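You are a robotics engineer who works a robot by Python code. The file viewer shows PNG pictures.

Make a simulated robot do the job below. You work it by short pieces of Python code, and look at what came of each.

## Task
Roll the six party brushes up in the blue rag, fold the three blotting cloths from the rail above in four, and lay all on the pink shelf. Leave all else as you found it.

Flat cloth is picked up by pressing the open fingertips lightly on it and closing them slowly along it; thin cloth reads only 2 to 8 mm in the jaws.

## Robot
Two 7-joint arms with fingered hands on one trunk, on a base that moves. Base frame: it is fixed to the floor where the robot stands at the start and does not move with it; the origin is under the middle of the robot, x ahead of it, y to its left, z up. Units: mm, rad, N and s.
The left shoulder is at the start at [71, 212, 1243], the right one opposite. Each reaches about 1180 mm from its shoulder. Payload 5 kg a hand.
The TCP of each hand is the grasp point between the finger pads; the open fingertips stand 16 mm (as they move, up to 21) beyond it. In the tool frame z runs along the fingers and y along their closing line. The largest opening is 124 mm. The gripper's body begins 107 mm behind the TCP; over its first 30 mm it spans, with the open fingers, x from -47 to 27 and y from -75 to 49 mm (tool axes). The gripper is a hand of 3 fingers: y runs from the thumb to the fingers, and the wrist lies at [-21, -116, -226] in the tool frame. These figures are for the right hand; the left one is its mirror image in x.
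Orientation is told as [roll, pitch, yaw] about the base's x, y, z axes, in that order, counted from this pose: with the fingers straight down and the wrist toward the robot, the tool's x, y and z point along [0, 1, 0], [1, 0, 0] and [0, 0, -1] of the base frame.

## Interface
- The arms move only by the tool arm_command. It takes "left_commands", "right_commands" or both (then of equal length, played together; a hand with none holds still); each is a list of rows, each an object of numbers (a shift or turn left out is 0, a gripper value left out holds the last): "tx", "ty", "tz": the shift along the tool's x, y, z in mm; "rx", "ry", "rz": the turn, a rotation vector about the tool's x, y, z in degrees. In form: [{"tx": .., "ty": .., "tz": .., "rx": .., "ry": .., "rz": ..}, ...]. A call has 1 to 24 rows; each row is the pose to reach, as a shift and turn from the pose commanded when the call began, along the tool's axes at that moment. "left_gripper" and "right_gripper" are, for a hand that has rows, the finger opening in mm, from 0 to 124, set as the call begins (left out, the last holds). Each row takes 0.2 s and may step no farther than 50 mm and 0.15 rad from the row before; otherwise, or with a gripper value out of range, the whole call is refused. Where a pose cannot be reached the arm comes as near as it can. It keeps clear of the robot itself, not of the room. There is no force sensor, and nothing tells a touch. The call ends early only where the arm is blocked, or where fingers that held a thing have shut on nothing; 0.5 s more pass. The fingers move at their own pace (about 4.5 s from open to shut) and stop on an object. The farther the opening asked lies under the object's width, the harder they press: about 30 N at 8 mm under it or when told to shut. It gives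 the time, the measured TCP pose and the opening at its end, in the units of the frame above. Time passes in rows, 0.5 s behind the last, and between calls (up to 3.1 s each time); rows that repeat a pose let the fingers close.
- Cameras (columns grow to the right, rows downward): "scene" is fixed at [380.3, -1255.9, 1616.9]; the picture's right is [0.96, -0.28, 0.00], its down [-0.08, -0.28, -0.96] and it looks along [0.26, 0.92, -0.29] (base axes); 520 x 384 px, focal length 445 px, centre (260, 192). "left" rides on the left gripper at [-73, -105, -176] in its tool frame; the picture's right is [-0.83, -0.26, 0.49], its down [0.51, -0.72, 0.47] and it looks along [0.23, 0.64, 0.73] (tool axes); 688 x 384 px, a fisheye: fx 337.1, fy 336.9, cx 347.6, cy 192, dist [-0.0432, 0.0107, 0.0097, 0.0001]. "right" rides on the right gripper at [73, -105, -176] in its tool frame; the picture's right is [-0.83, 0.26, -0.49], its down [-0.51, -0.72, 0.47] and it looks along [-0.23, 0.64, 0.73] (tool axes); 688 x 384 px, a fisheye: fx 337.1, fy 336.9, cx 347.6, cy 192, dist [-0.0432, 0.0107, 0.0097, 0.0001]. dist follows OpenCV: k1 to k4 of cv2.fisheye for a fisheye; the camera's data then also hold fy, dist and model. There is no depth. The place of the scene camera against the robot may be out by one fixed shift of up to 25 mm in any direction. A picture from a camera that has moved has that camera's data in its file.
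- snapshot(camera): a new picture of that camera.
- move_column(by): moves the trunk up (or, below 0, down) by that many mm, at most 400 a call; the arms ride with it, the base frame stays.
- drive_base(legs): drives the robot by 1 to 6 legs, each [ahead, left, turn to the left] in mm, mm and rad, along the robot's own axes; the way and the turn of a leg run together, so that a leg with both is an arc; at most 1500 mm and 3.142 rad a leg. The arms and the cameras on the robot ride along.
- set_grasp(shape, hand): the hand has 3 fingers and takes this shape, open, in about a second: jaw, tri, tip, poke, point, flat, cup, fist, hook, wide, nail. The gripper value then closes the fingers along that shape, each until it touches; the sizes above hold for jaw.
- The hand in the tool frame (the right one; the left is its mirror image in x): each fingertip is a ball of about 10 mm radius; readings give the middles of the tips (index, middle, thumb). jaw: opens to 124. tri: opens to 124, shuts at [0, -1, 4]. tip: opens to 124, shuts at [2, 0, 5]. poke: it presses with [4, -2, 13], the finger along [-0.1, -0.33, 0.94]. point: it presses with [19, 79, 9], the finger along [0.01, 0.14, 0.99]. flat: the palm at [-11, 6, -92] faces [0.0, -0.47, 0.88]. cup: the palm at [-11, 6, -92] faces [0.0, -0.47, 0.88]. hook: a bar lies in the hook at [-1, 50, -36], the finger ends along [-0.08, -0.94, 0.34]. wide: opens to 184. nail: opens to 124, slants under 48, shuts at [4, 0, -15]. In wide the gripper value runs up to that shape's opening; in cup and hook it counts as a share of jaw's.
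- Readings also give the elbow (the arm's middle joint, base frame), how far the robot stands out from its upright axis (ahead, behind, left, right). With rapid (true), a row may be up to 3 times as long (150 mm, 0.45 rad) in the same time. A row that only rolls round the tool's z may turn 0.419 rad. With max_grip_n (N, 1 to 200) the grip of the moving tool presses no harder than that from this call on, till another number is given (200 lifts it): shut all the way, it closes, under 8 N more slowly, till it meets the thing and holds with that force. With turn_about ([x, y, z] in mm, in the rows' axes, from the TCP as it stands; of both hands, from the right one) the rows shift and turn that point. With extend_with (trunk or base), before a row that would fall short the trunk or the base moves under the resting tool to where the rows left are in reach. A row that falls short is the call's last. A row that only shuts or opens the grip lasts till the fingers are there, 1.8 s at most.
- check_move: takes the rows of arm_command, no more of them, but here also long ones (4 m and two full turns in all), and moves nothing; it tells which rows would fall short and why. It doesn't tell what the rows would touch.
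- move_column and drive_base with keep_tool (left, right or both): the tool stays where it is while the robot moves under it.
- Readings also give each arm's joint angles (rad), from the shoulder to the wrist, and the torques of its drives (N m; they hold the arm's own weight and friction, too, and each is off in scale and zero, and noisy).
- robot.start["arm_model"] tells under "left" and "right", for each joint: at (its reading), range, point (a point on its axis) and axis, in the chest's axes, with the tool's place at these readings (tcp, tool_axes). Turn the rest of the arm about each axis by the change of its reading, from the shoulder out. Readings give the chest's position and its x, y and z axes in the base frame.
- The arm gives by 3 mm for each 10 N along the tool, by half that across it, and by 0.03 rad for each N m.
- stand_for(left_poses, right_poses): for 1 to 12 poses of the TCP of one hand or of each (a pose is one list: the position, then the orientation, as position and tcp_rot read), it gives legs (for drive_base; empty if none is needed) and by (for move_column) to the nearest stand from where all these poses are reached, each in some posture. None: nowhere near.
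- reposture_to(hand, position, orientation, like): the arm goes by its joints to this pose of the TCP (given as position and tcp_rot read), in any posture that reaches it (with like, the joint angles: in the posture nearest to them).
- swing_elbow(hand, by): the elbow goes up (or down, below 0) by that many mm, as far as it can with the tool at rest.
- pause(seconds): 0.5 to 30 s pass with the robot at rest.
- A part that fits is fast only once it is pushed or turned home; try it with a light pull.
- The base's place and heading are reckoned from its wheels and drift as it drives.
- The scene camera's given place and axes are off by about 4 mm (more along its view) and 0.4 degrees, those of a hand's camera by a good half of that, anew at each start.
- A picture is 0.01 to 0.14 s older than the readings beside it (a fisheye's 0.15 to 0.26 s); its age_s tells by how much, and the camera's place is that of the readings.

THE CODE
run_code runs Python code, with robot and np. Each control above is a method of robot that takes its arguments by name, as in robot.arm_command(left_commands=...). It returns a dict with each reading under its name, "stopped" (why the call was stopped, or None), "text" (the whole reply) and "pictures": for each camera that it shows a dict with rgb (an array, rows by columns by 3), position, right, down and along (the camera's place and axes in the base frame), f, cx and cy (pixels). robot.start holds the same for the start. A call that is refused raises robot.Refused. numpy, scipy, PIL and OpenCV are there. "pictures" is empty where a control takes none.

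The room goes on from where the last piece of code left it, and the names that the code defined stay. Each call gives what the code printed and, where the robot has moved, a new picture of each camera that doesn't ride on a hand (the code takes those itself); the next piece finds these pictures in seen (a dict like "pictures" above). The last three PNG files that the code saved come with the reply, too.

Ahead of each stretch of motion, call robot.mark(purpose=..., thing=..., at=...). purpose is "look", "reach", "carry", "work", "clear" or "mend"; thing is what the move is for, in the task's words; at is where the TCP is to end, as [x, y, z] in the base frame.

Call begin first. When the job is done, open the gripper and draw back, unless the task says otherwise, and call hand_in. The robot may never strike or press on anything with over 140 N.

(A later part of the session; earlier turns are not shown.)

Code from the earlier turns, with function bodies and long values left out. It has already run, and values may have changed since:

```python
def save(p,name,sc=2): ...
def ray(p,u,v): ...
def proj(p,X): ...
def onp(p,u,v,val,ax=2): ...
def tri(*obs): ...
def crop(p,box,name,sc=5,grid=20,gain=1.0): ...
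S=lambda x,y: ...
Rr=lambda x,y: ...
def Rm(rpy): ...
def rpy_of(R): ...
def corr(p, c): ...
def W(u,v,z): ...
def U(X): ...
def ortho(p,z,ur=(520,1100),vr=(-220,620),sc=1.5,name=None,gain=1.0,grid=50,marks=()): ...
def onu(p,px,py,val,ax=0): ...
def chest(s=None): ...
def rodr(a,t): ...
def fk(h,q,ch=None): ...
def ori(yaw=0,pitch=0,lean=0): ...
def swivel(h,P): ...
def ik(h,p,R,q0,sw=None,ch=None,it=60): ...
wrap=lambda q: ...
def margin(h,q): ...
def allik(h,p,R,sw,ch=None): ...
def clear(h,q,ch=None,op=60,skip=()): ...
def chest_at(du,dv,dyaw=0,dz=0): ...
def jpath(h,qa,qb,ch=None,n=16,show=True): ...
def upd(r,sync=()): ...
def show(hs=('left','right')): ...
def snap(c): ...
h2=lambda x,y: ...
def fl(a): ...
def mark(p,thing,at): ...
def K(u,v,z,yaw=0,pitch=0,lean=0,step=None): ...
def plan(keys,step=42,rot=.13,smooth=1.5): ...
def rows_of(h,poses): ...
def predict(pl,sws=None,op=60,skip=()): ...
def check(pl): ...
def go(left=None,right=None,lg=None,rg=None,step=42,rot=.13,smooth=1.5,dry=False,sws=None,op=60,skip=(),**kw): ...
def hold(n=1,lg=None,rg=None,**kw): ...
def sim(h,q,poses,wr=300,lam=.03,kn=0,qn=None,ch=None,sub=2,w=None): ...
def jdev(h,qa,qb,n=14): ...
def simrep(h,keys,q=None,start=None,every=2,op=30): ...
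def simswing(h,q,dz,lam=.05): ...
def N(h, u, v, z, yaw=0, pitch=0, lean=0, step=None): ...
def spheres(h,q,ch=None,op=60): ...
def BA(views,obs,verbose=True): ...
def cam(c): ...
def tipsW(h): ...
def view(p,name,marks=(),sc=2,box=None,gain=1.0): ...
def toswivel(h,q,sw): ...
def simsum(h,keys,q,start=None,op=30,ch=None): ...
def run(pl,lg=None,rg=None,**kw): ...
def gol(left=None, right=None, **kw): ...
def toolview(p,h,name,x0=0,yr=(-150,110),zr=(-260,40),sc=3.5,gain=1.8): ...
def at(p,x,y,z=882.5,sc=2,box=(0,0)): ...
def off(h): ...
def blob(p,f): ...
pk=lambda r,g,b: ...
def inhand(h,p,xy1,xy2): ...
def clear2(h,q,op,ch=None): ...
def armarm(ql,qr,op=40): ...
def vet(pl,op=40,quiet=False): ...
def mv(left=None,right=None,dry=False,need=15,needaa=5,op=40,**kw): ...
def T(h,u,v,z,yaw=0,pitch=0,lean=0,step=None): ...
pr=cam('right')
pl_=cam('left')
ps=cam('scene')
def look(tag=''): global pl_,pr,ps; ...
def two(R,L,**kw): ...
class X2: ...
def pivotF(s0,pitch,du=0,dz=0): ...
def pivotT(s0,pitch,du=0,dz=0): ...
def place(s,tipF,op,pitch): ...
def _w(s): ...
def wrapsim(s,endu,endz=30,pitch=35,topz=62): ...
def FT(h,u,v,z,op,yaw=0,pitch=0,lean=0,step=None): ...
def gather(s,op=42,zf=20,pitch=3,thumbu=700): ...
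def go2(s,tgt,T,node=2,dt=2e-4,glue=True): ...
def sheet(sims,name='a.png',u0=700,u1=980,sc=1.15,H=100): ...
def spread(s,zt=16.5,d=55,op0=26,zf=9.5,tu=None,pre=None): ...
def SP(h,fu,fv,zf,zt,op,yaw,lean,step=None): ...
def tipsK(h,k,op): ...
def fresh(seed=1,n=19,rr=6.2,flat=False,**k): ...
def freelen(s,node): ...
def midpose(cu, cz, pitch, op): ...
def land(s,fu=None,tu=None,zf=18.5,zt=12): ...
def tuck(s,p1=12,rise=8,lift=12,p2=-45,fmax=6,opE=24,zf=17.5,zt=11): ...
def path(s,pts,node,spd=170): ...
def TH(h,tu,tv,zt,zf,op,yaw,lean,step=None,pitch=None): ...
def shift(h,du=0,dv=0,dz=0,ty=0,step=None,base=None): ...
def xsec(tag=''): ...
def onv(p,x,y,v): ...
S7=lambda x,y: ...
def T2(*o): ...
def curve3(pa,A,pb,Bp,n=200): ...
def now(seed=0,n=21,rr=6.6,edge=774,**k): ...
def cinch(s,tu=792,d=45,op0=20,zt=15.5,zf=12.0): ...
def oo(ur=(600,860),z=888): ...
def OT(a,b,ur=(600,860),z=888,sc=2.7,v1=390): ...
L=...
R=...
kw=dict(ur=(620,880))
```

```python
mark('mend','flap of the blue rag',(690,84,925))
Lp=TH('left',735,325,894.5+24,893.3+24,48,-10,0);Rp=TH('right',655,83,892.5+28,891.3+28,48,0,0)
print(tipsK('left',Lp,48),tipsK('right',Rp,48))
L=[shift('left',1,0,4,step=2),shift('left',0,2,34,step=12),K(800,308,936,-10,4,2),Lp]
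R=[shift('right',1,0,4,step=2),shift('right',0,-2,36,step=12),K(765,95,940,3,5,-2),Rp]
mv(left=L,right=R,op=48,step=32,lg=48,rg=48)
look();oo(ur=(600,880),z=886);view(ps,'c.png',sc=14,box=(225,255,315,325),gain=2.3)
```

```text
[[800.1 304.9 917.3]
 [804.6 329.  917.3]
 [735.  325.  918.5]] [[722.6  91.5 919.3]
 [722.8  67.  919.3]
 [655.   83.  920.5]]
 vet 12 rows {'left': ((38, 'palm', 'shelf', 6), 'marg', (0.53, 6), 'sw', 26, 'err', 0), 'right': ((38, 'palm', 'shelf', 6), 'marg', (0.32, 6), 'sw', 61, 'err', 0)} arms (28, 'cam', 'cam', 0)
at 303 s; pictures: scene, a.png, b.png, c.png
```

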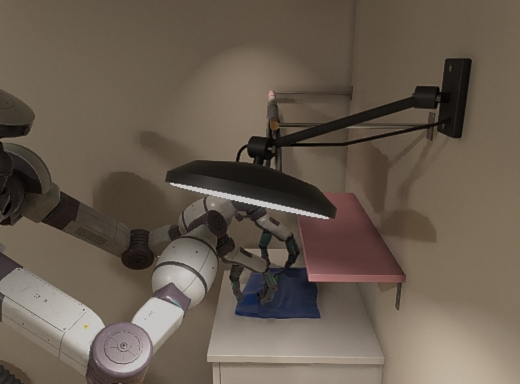

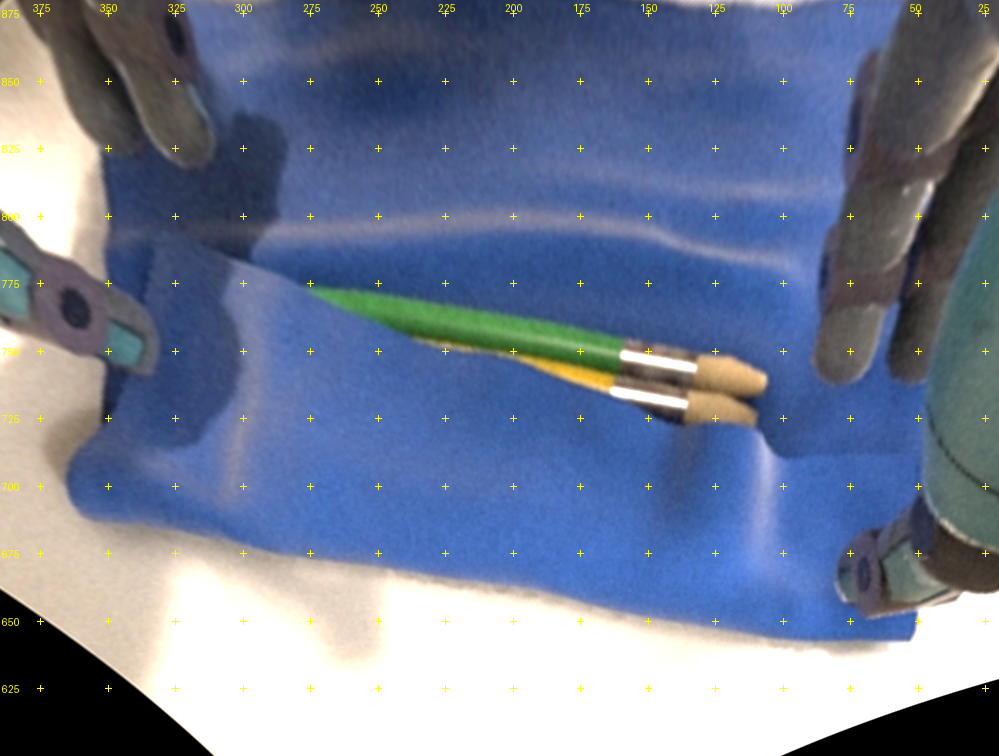

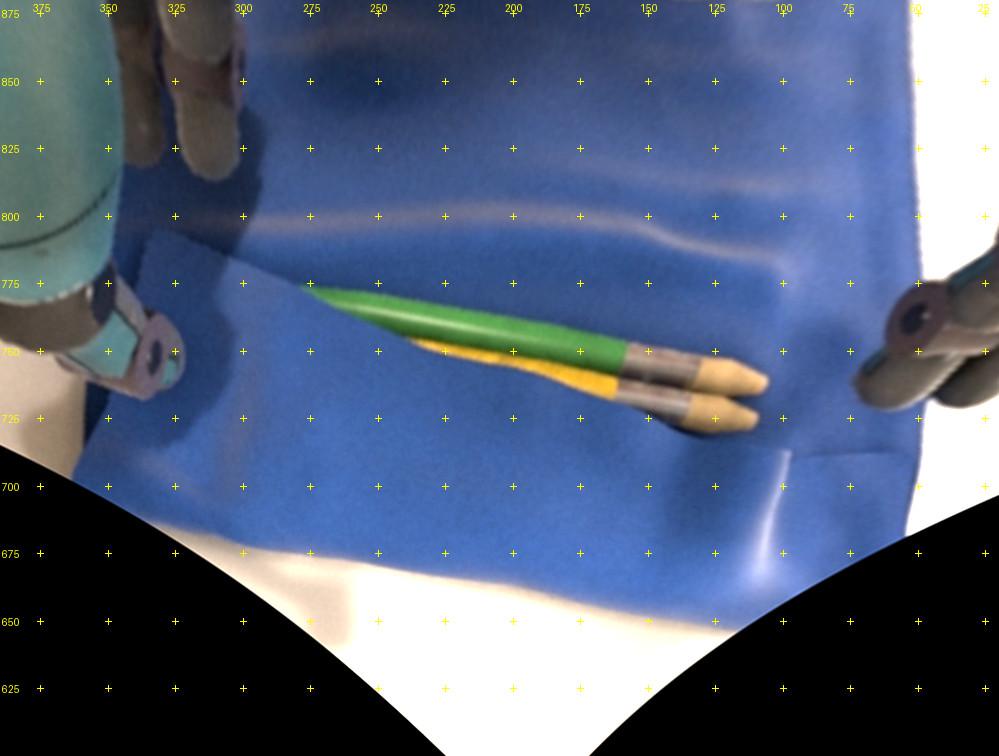

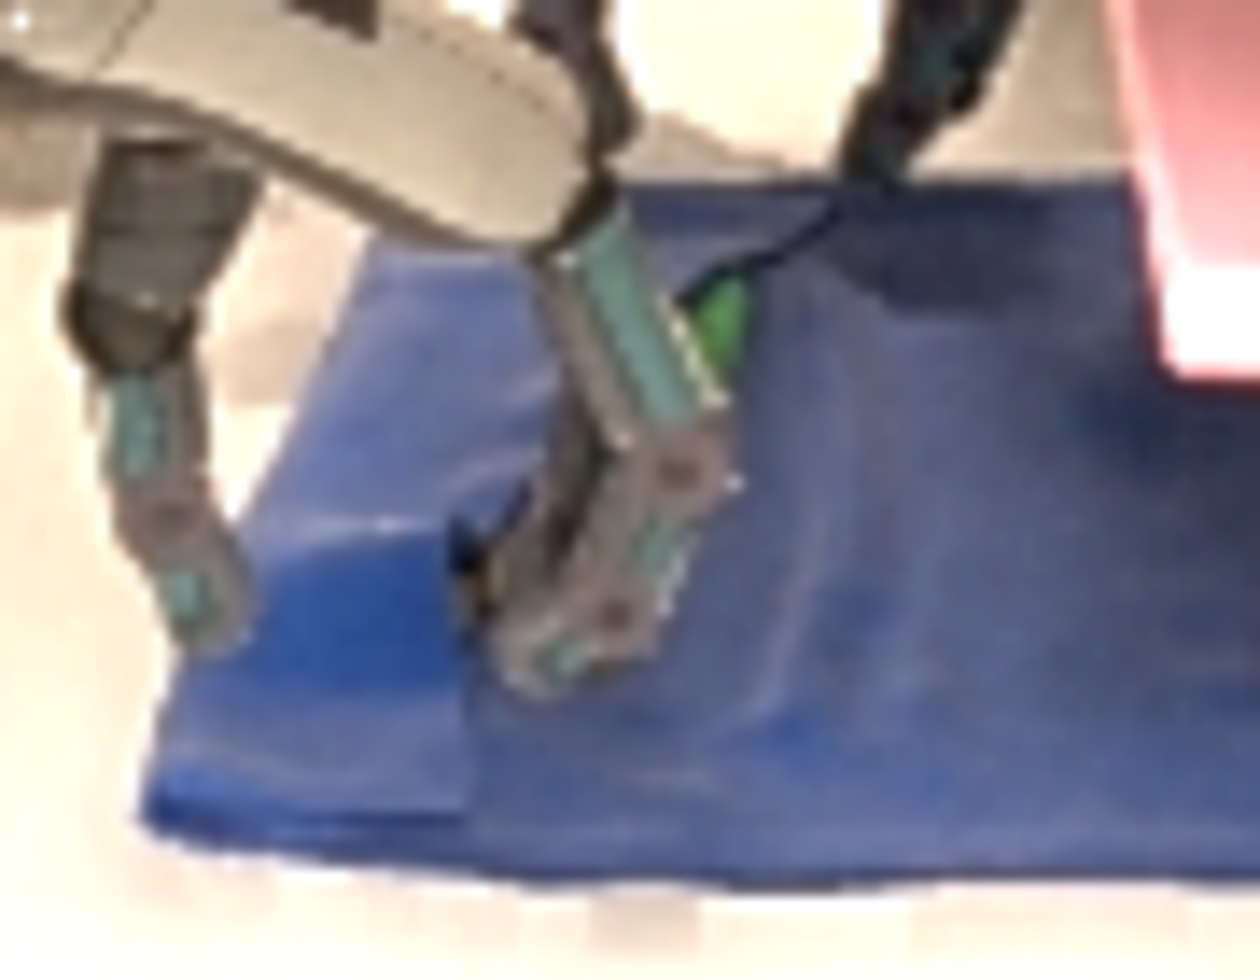

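```python
Lp=TH('left',736,325,894.8,895.0,48,-10,0,step=7);Rp=TH('right',657,83.5,892.8,892.6,48,0,0,step=7)
La=(Lp[0]+[0,0,8],Lp[1],14);Ra=(Rp[0]+[0,0,8],Rp[1],14)
mv(left=[La,Lp],right=[Ra,Rp],op=48,smooth=.8)
print(tipsW('left'),tipsW('right'))
pl=plan({'left':[shift('left',ty=-20,step=2.5)],'right':[shift('right',ty=-20,step=2.5)]},smooth=.3)
for h in pl: pl[h]+=[pl[h][-1]]*3
run(pl,lg=0,rg=0,max_grip_n=20)
look();print(tipsW('left'),tipsW('right'));view(ps,'c.png',sc=14,box=(225,255,315,325),gain=2.3)
```

```text
vet 4 rows {'left': ((66, 'palm', 'shelf', 0), 'marg', (0.54, 6), 'sw', 26, 'err', 0), 'right': ((100, 'palm', 'table', 3), 'marg', (0.34, 6), 'sw', 62, 'err', 0)} arms (73, 'cam', 'cam', 0)
[[801.66908506 304.92278762 896.82784647]
 [806.64458982 328.31432035 896.52693266]
 [735.28588685 324.72416699 896.311735  ]] [[723.85847514  91.81531149 893.98290743]
 [724.25500004  68.21608523 893.44505238]
 [655.34633175  83.95944198 893.49145738]]
 off left [-0.7 -0.2  2.1]
 off right [-0.9 -0.2  1.9]
[[754.70208851 311.7871769  894.39420155]
 [755.03899167 337.72722848 894.37935455]
 [734.87967628 323.22353934 894.50184733]] [[679.04146441  91.07840069 892.3819933 ]
 [675.11341096  67.58009782 892.71389405]
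 [659.00301664  83.48916082 893.14622447]]
at 307 s; pictures: scene, a.png, b.png, c.png
```

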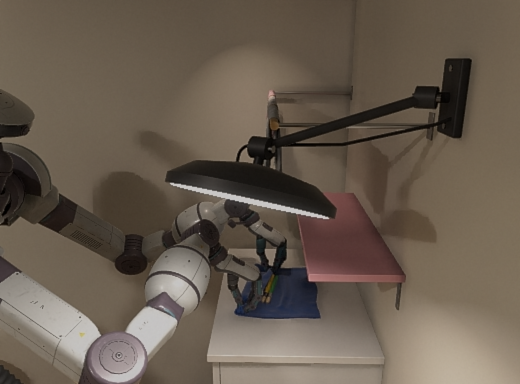

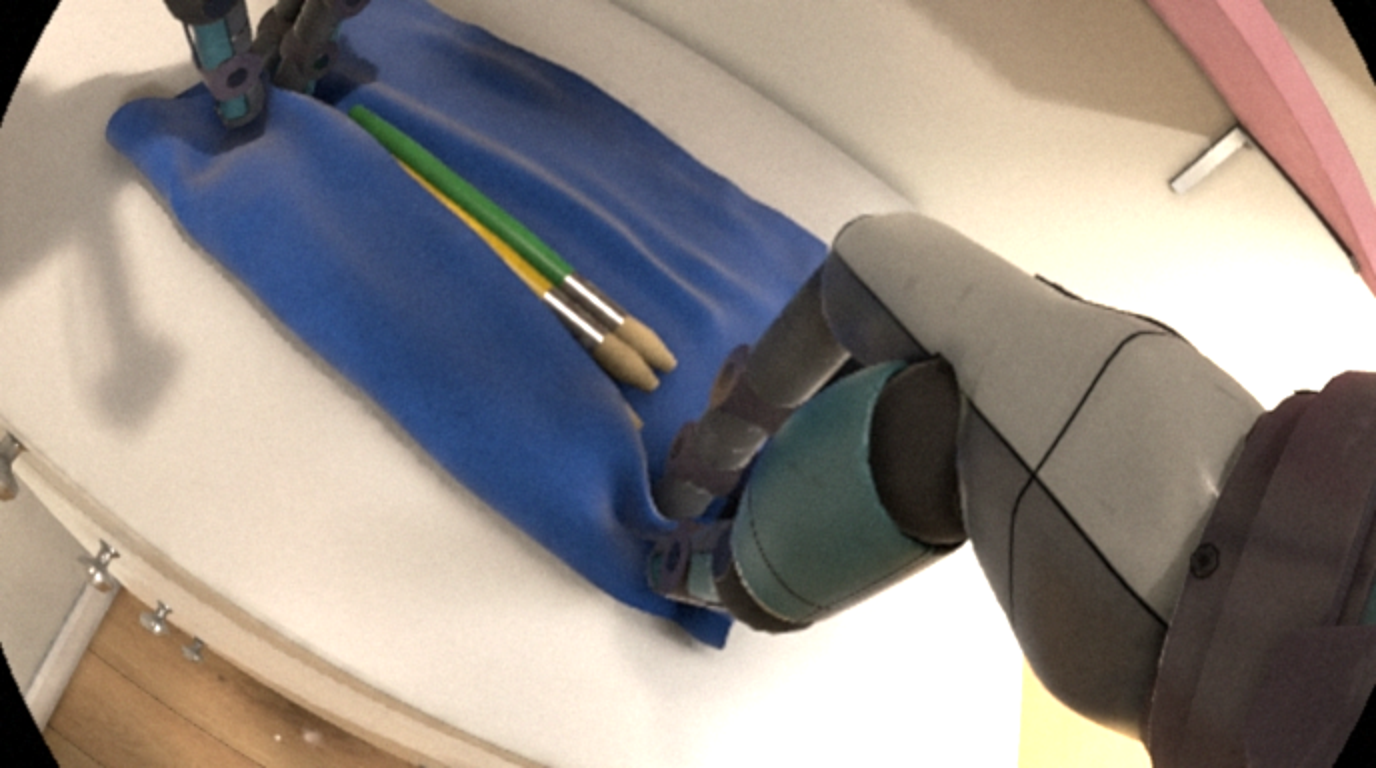

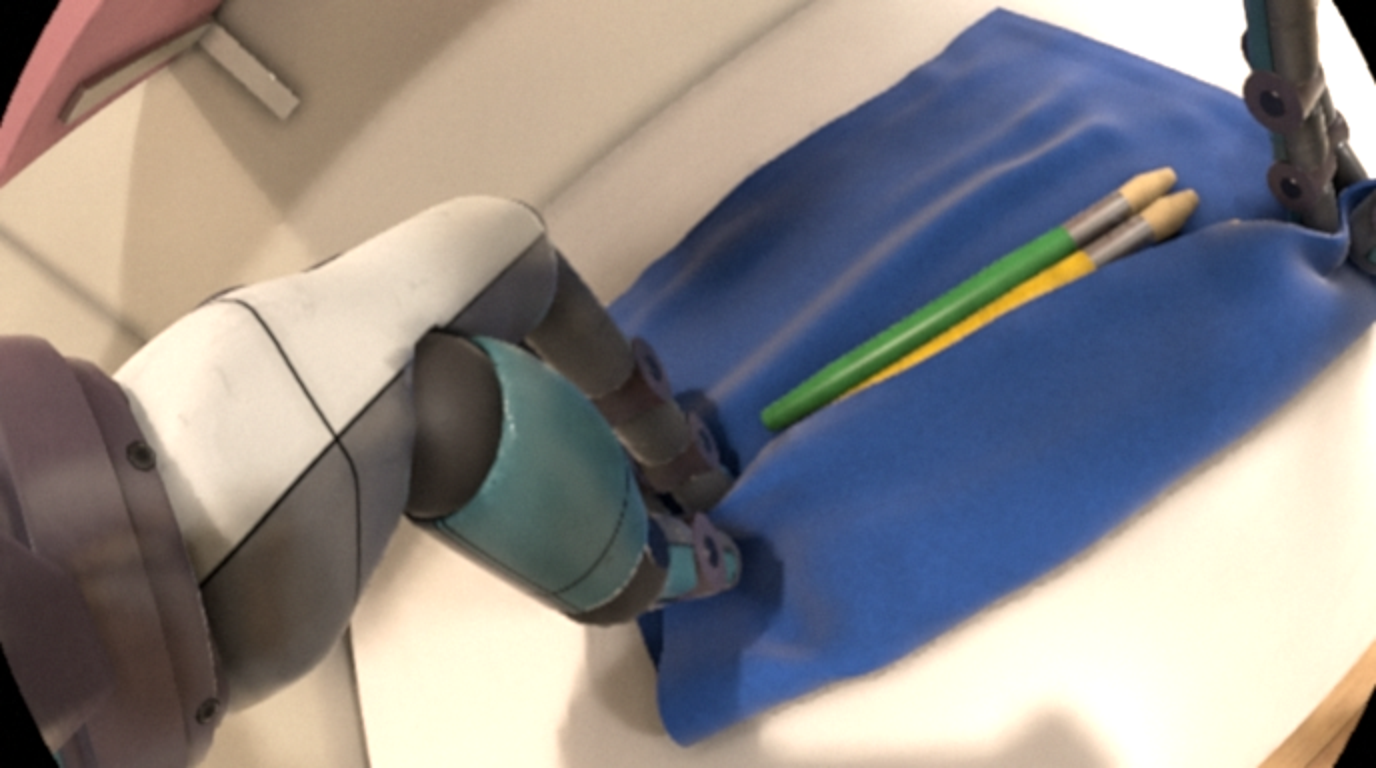

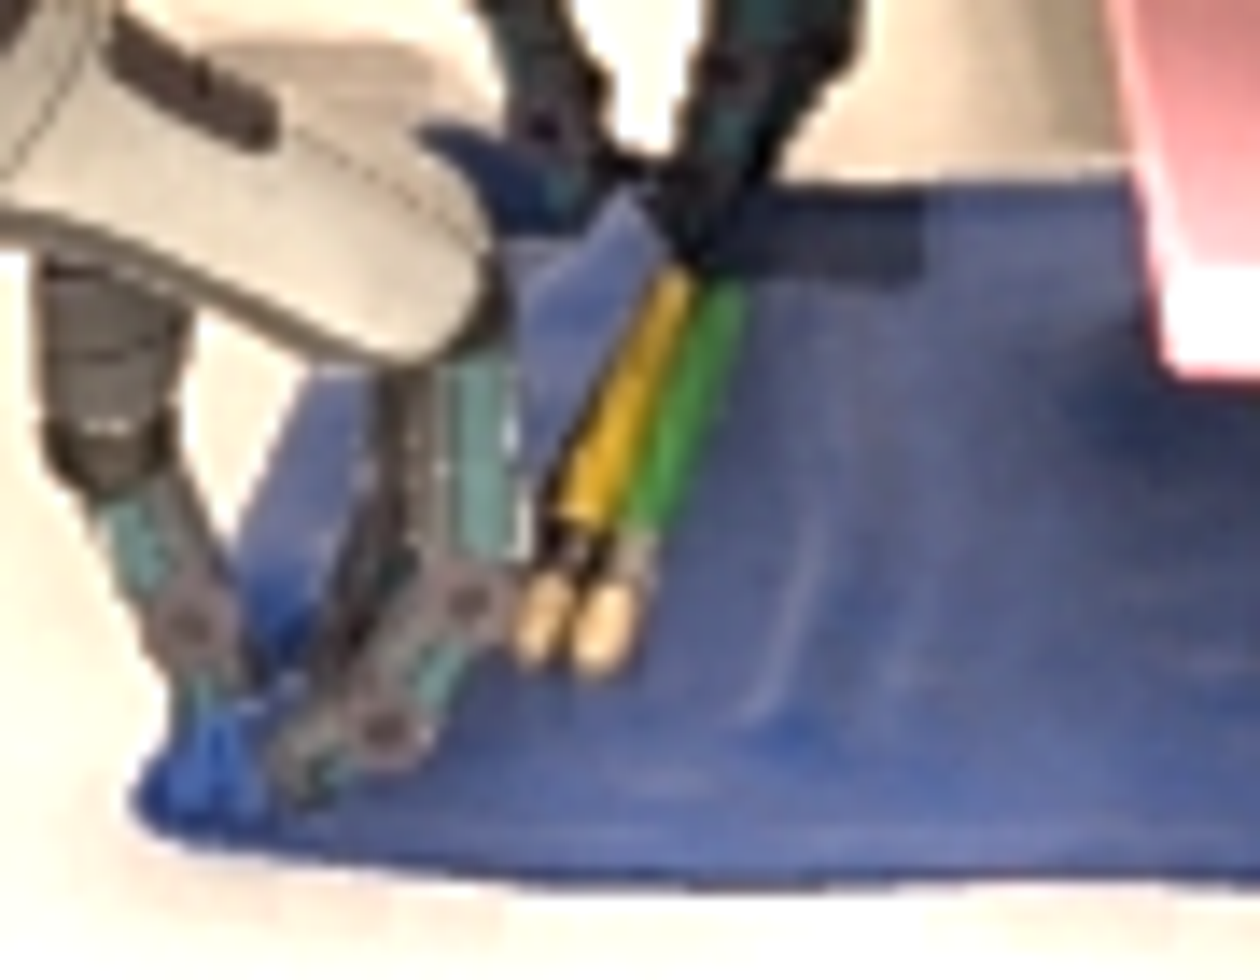

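```python
mark('work','flap of the blue rag',(664,82,940))
mv(left=[K(716,322,955,-10,0,0,step=11)],right=[K(664,82,941,0,0,0,step=9)],op=0,smooth=1.)
look();print(tipsW('left'),tipsW('right'));view(ps,'c.png',sc=14,box=(222,245,312,325),gain=2.3)
```

```text
vet 8 rows {'left': ((74, 'palm', 'shelf', 6), 'marg', (0.4, 6), 'sw', 26, 'err', 0), 'right': ((103, 'palm', 'table', 0), 'marg', (0.26, 6), 'sw', 60, 'err', 0)} arms (65, 'cam', 'cam', 7)
[[721.10010656 310.34464708 948.62102787]
 [721.08038971 338.77077393 949.80632249]
 [701.951781   322.8202276  950.95801716]] [[672.14983436  90.04291168 935.94905377]
 [669.23735985  65.9467233  934.98926322]
 [652.14318843  82.8554496  936.35464911]]
at 309 s; pictures: scene, a.png, b.png, c.png
```

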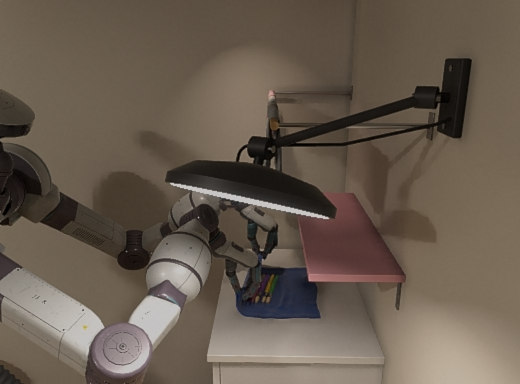

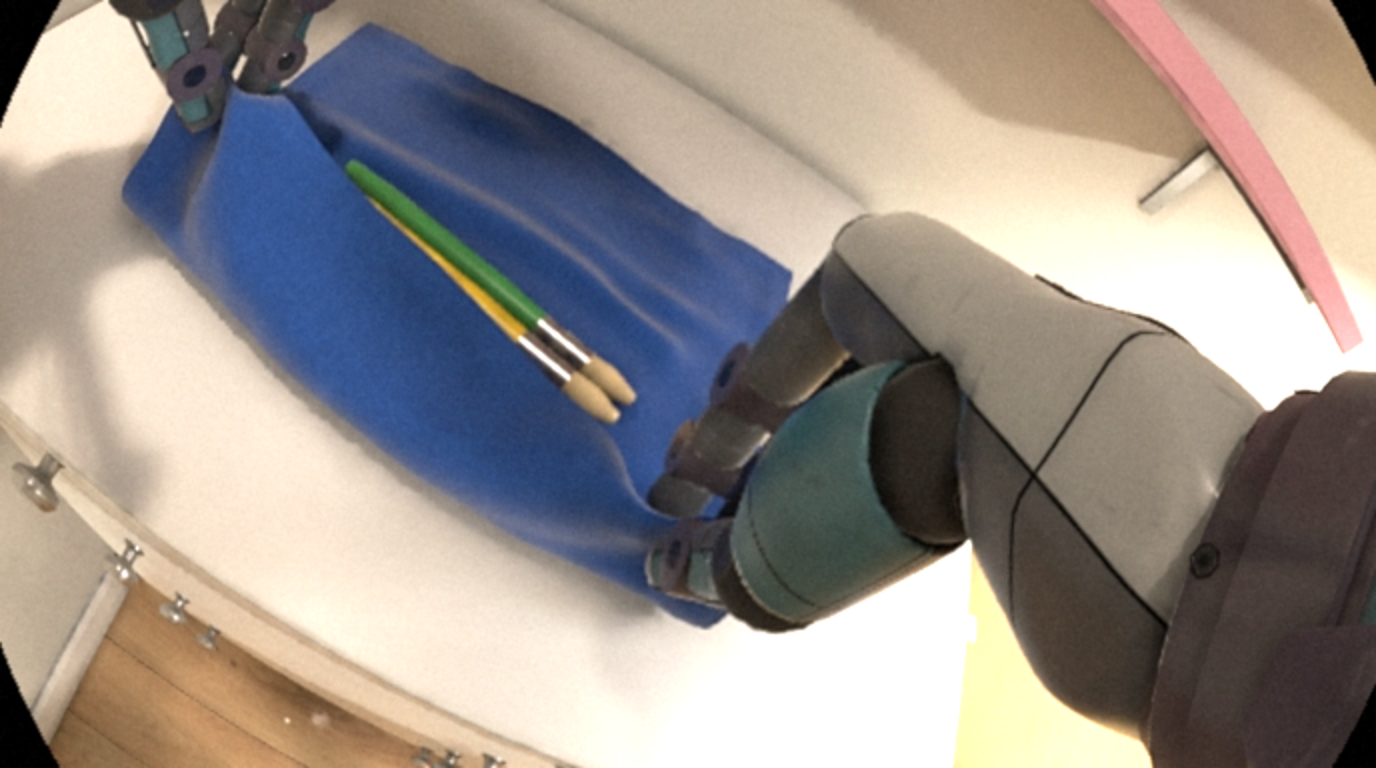

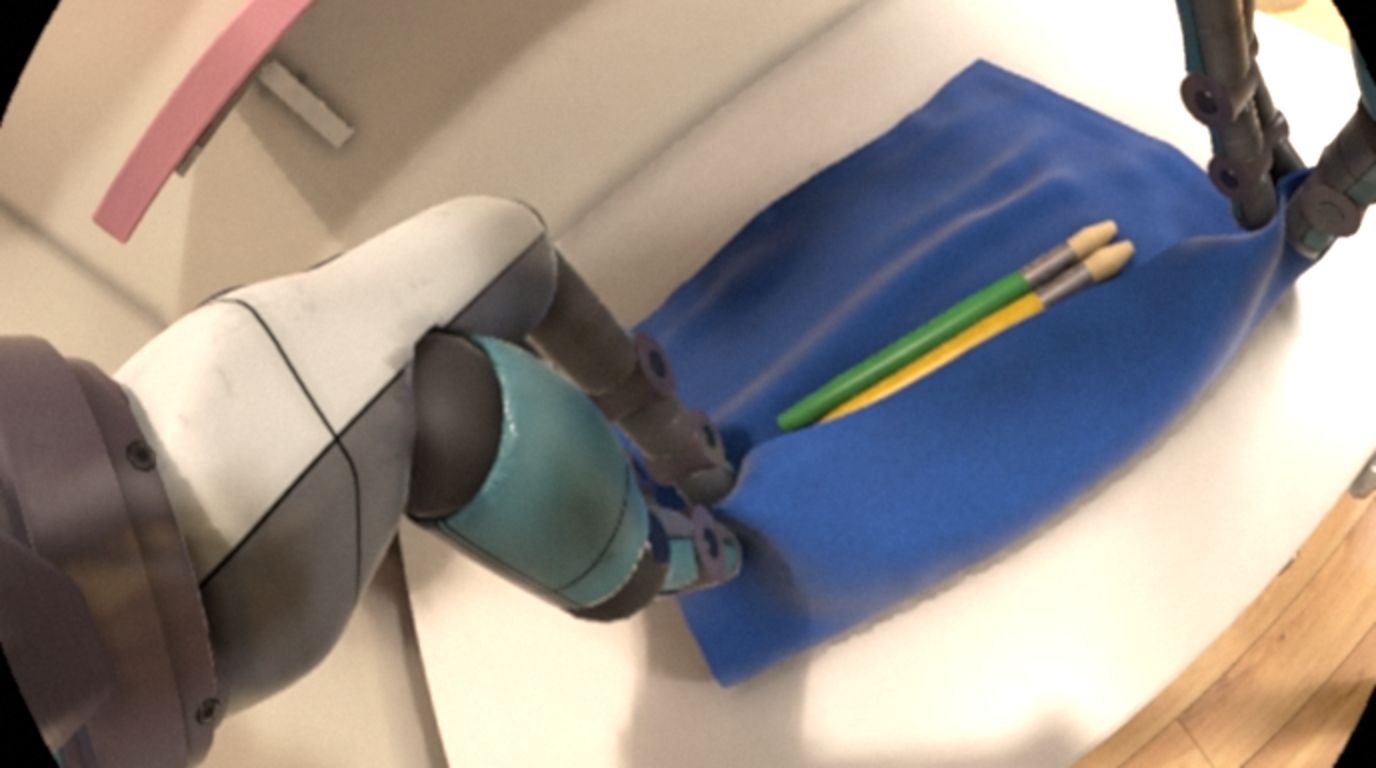

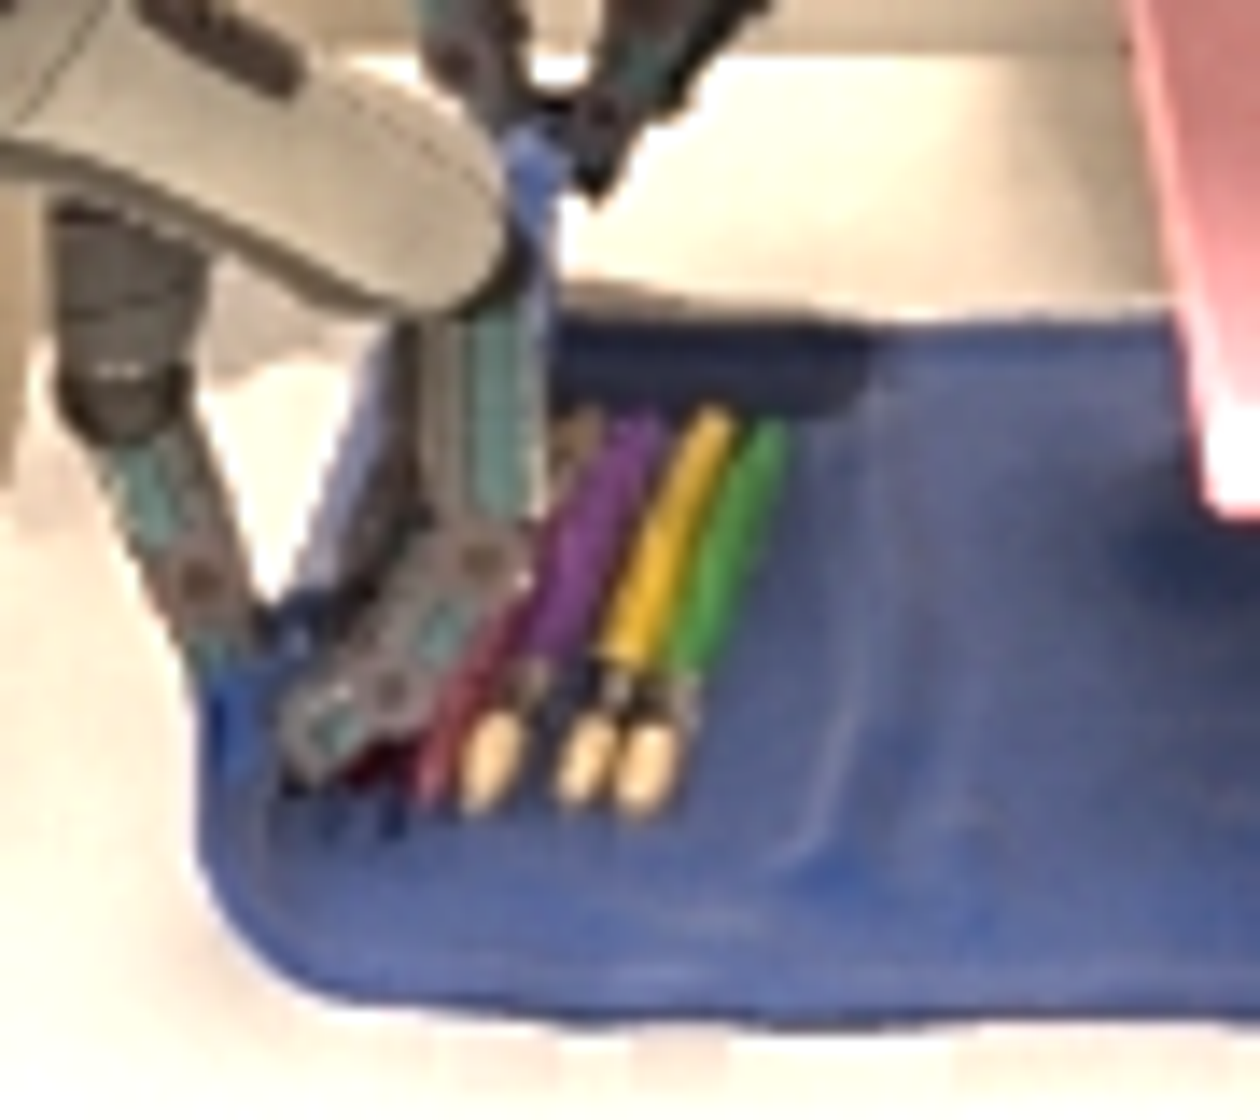

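```python
mark('work','flap of the blue rag',(727,82,928))
L=[K(772,321,956,-11,12,0,step=16),K(803,320,938,-12,20,0,step=11)]
R=[K(704,82,941,-3,12,0,step=16),K(727,82,928,-6,20,0,step=11)]
mv(left=L,right=R,op=0,smooth=1.3)
look();print(tipsW('left'),tipsW('right'));view(ps,'c.png',sc=14,box=(222,245,312,325),gain=2.3)
```

```text
vet 9 rows {'left': ((47, 'palm', 'shelf', 4), 'marg', (0.42, 6), 'sw', 22, 'err', 0), 'right': ((114, 'palm', 'shelf', 4), 'marg', (0.26, 6), 'sw', 65, 'err', 0)} arms (66, 'cam', 'cam', 0)
[[810.48608127 308.61043181 935.0069819 ]
 [810.54705745 336.10309586 934.25884736]
 [792.75386966 320.57759093 930.7401594 ]] [[737.22918831  89.25668622 925.71557806]
 [732.93504933  66.49041888 924.51664435]
 [716.75533313  83.53818932 919.70724659]]
at 311 s; pictures: scene, a.png, b.png, c.png
```

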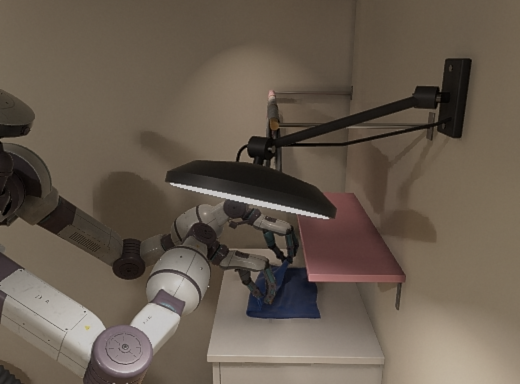

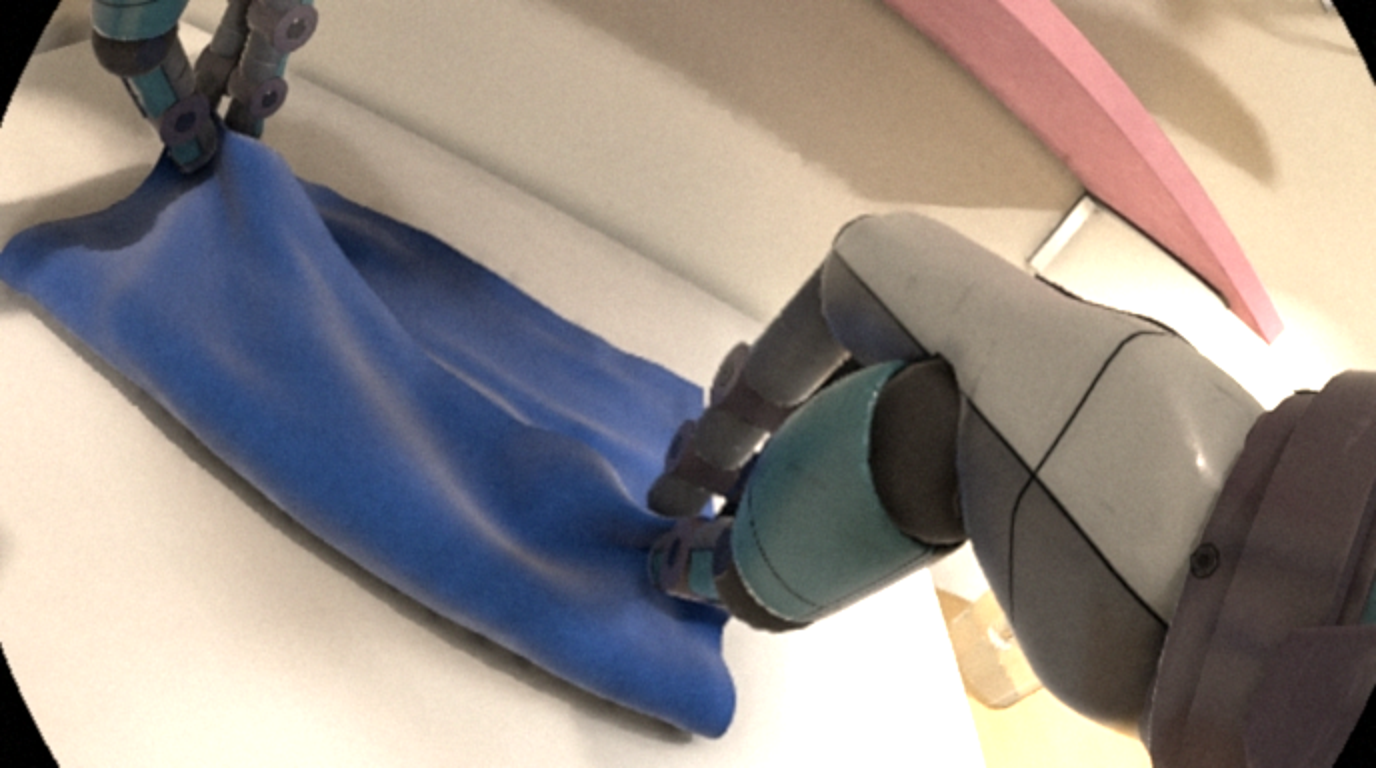

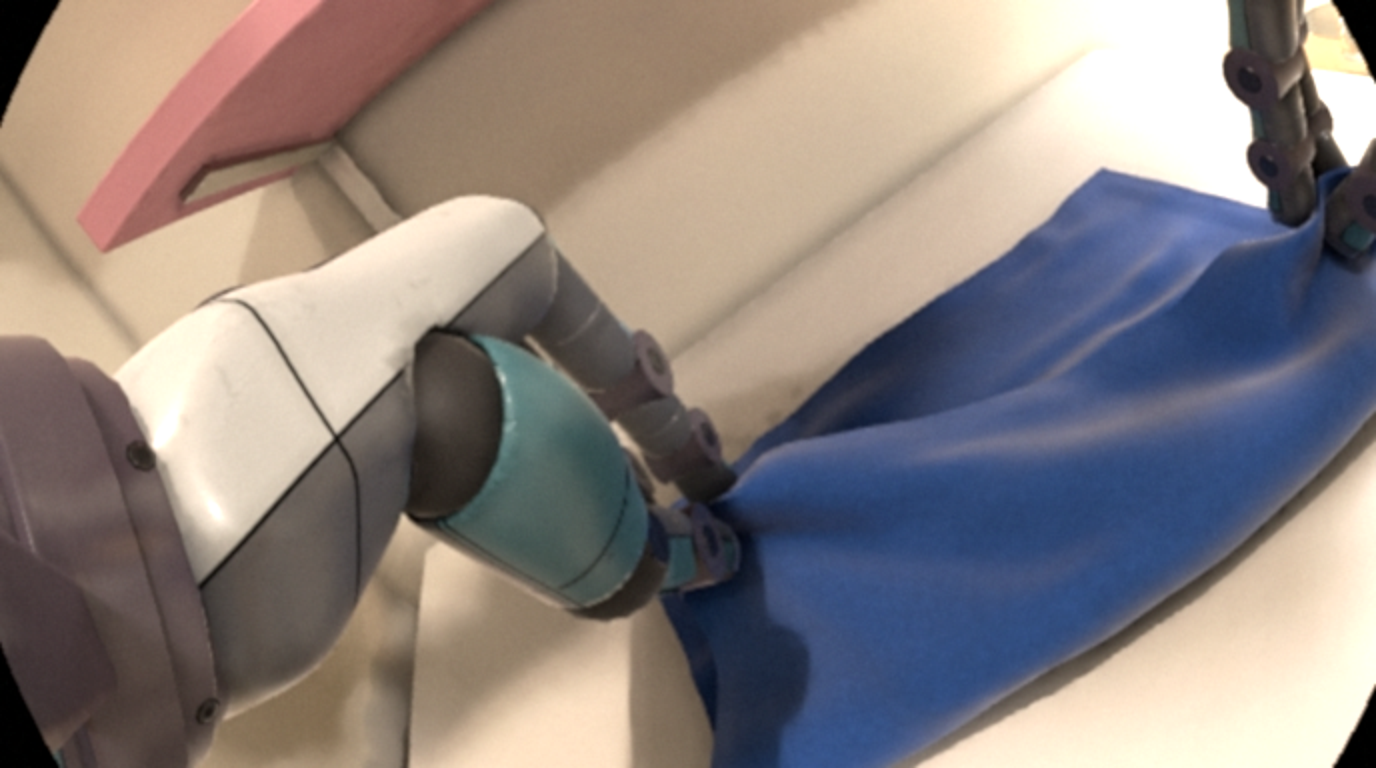

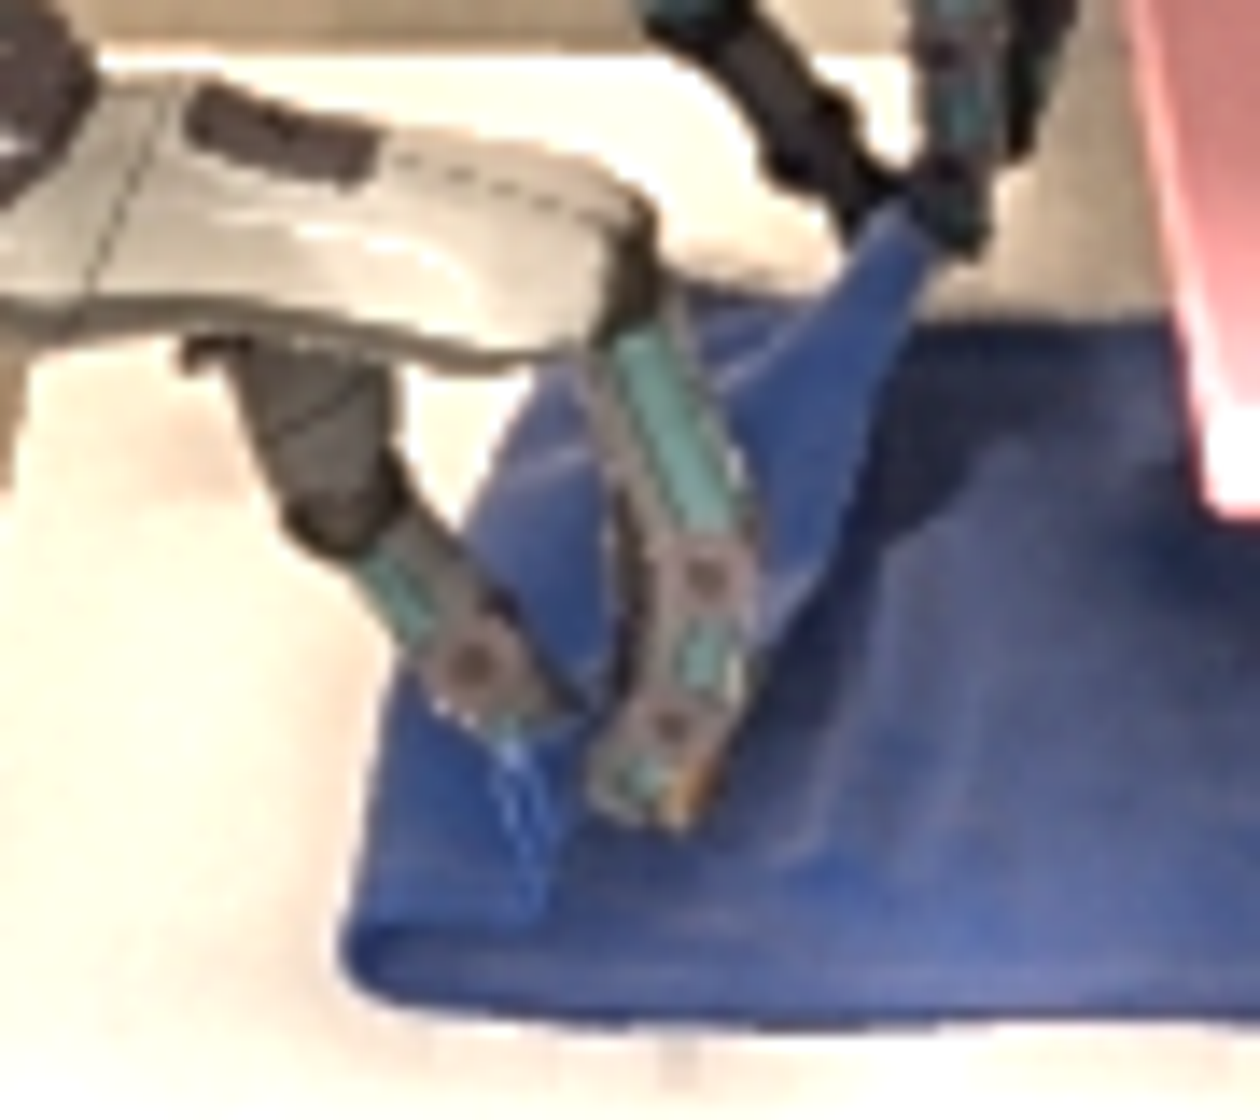

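```python
oo(ur=(620,900),z=886)
print('R fold',[at(pr,x,y,z=885)[:2] for x,y in[(60,335),(150,405),(250,490),(350,560),(450,622),(560,680),(690,735)]])
print('L fold',[at(pl_,x,y,z=887)[:2] for x,y in[(920,752),(1000,698),(1100,642),(1200,570),(1300,485)]])
curve3(pr,[(330,235),(400,330),(450,372),(520,420),(575,437)],pl_,[(790,442),(880,422),(960,408),(1040,378),(1100,345),(1180,295),(1230,248)]);None
```

```text
R fold [array([711.7, 312. ]), array([708.3, 263.8]), array([699.9, 216.9]), array([694.2, 178.2]), array([688.6, 142.6]), array([683.1, 104.4]), array([677.1,  56.2])]
L fold [array([714.2, 301.1]), array([713.3, 274.4]), array([706.5, 243.1]), array([700.5, 207.7]), array([693.4, 165.5])]
(330, 235) [781. 238. 928.] 0.0
(400, 330) [789. 199. 902.] 3.2
(450, 372) [818. 174. 870.] 1.0
(520, 420) [793. 139. 884.] 0.0
(575, 437) [753. 126. 921.] 0.0
at 311 s; pictures: a.png, b.png
```

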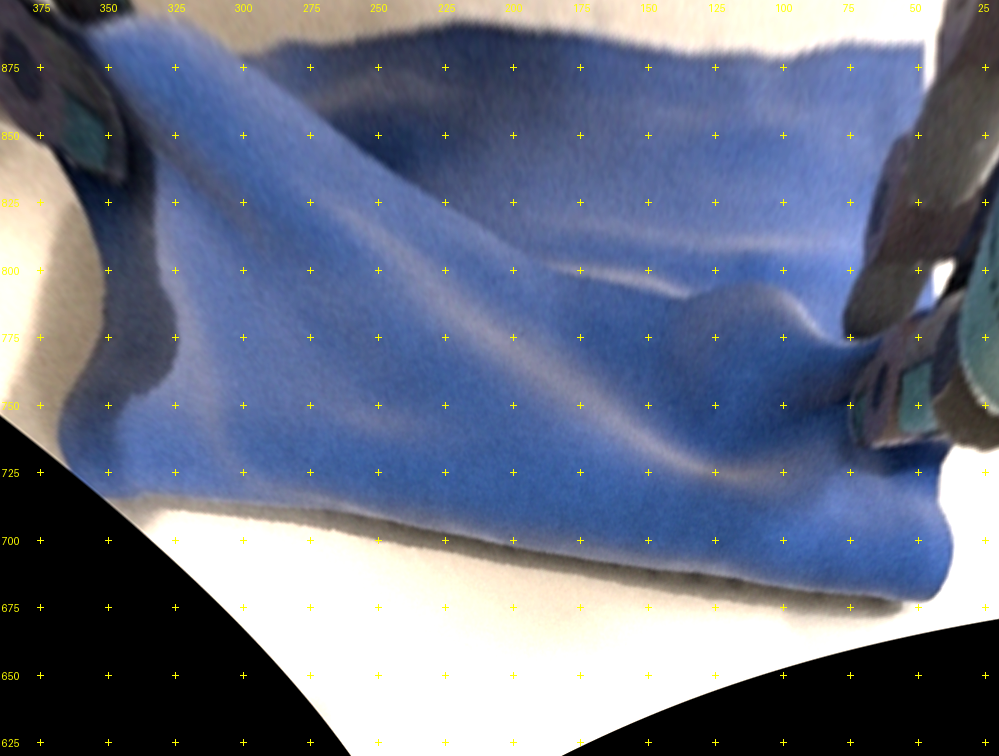

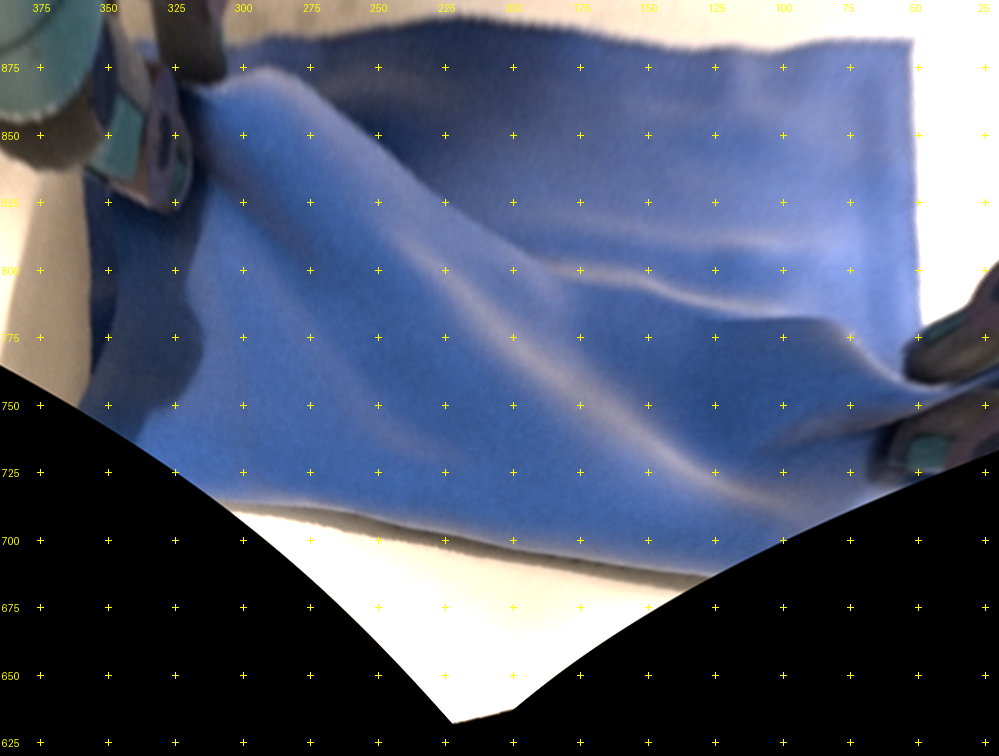

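```python
mark('mend','flap of the blue rag',(602,79,900))
L=[K(762,326,982,-10,20,0,step=22),K(705,331,996,-8,22,0,step=26),K(642,334,964,-5,24,0,step=26),K(606,335,903,-3,25,0,step=18)]
R=[K(702,81,958,-5,20,0,step=22),K(664,80,967,-3,22,0,step=26),K(624,79,943,-1,24,0,step=26),K(603,78,901,0,25,0,step=18)]
mv(left=L,right=R,op=0,smooth=1.5)
look();oo(ur=(560,900),z=886);view(ps,'c.png',sc=11,box=(205,245,325,325),gain=2.3)
```

```text
vet 14 rows {'left': ((49, 'palm', 'shelf', 1), 'marg', (0.39, 4), 'sw', 24, 'err', 0), 'right': ((96, 'body', 'table', 13), 'marg', (0.24, 6), 'sw', 66, 'err', 0)} arms (64, 'cam', 'cam', 12)
at 315 s; pictures: scene, a.png, b.png, c.png
```

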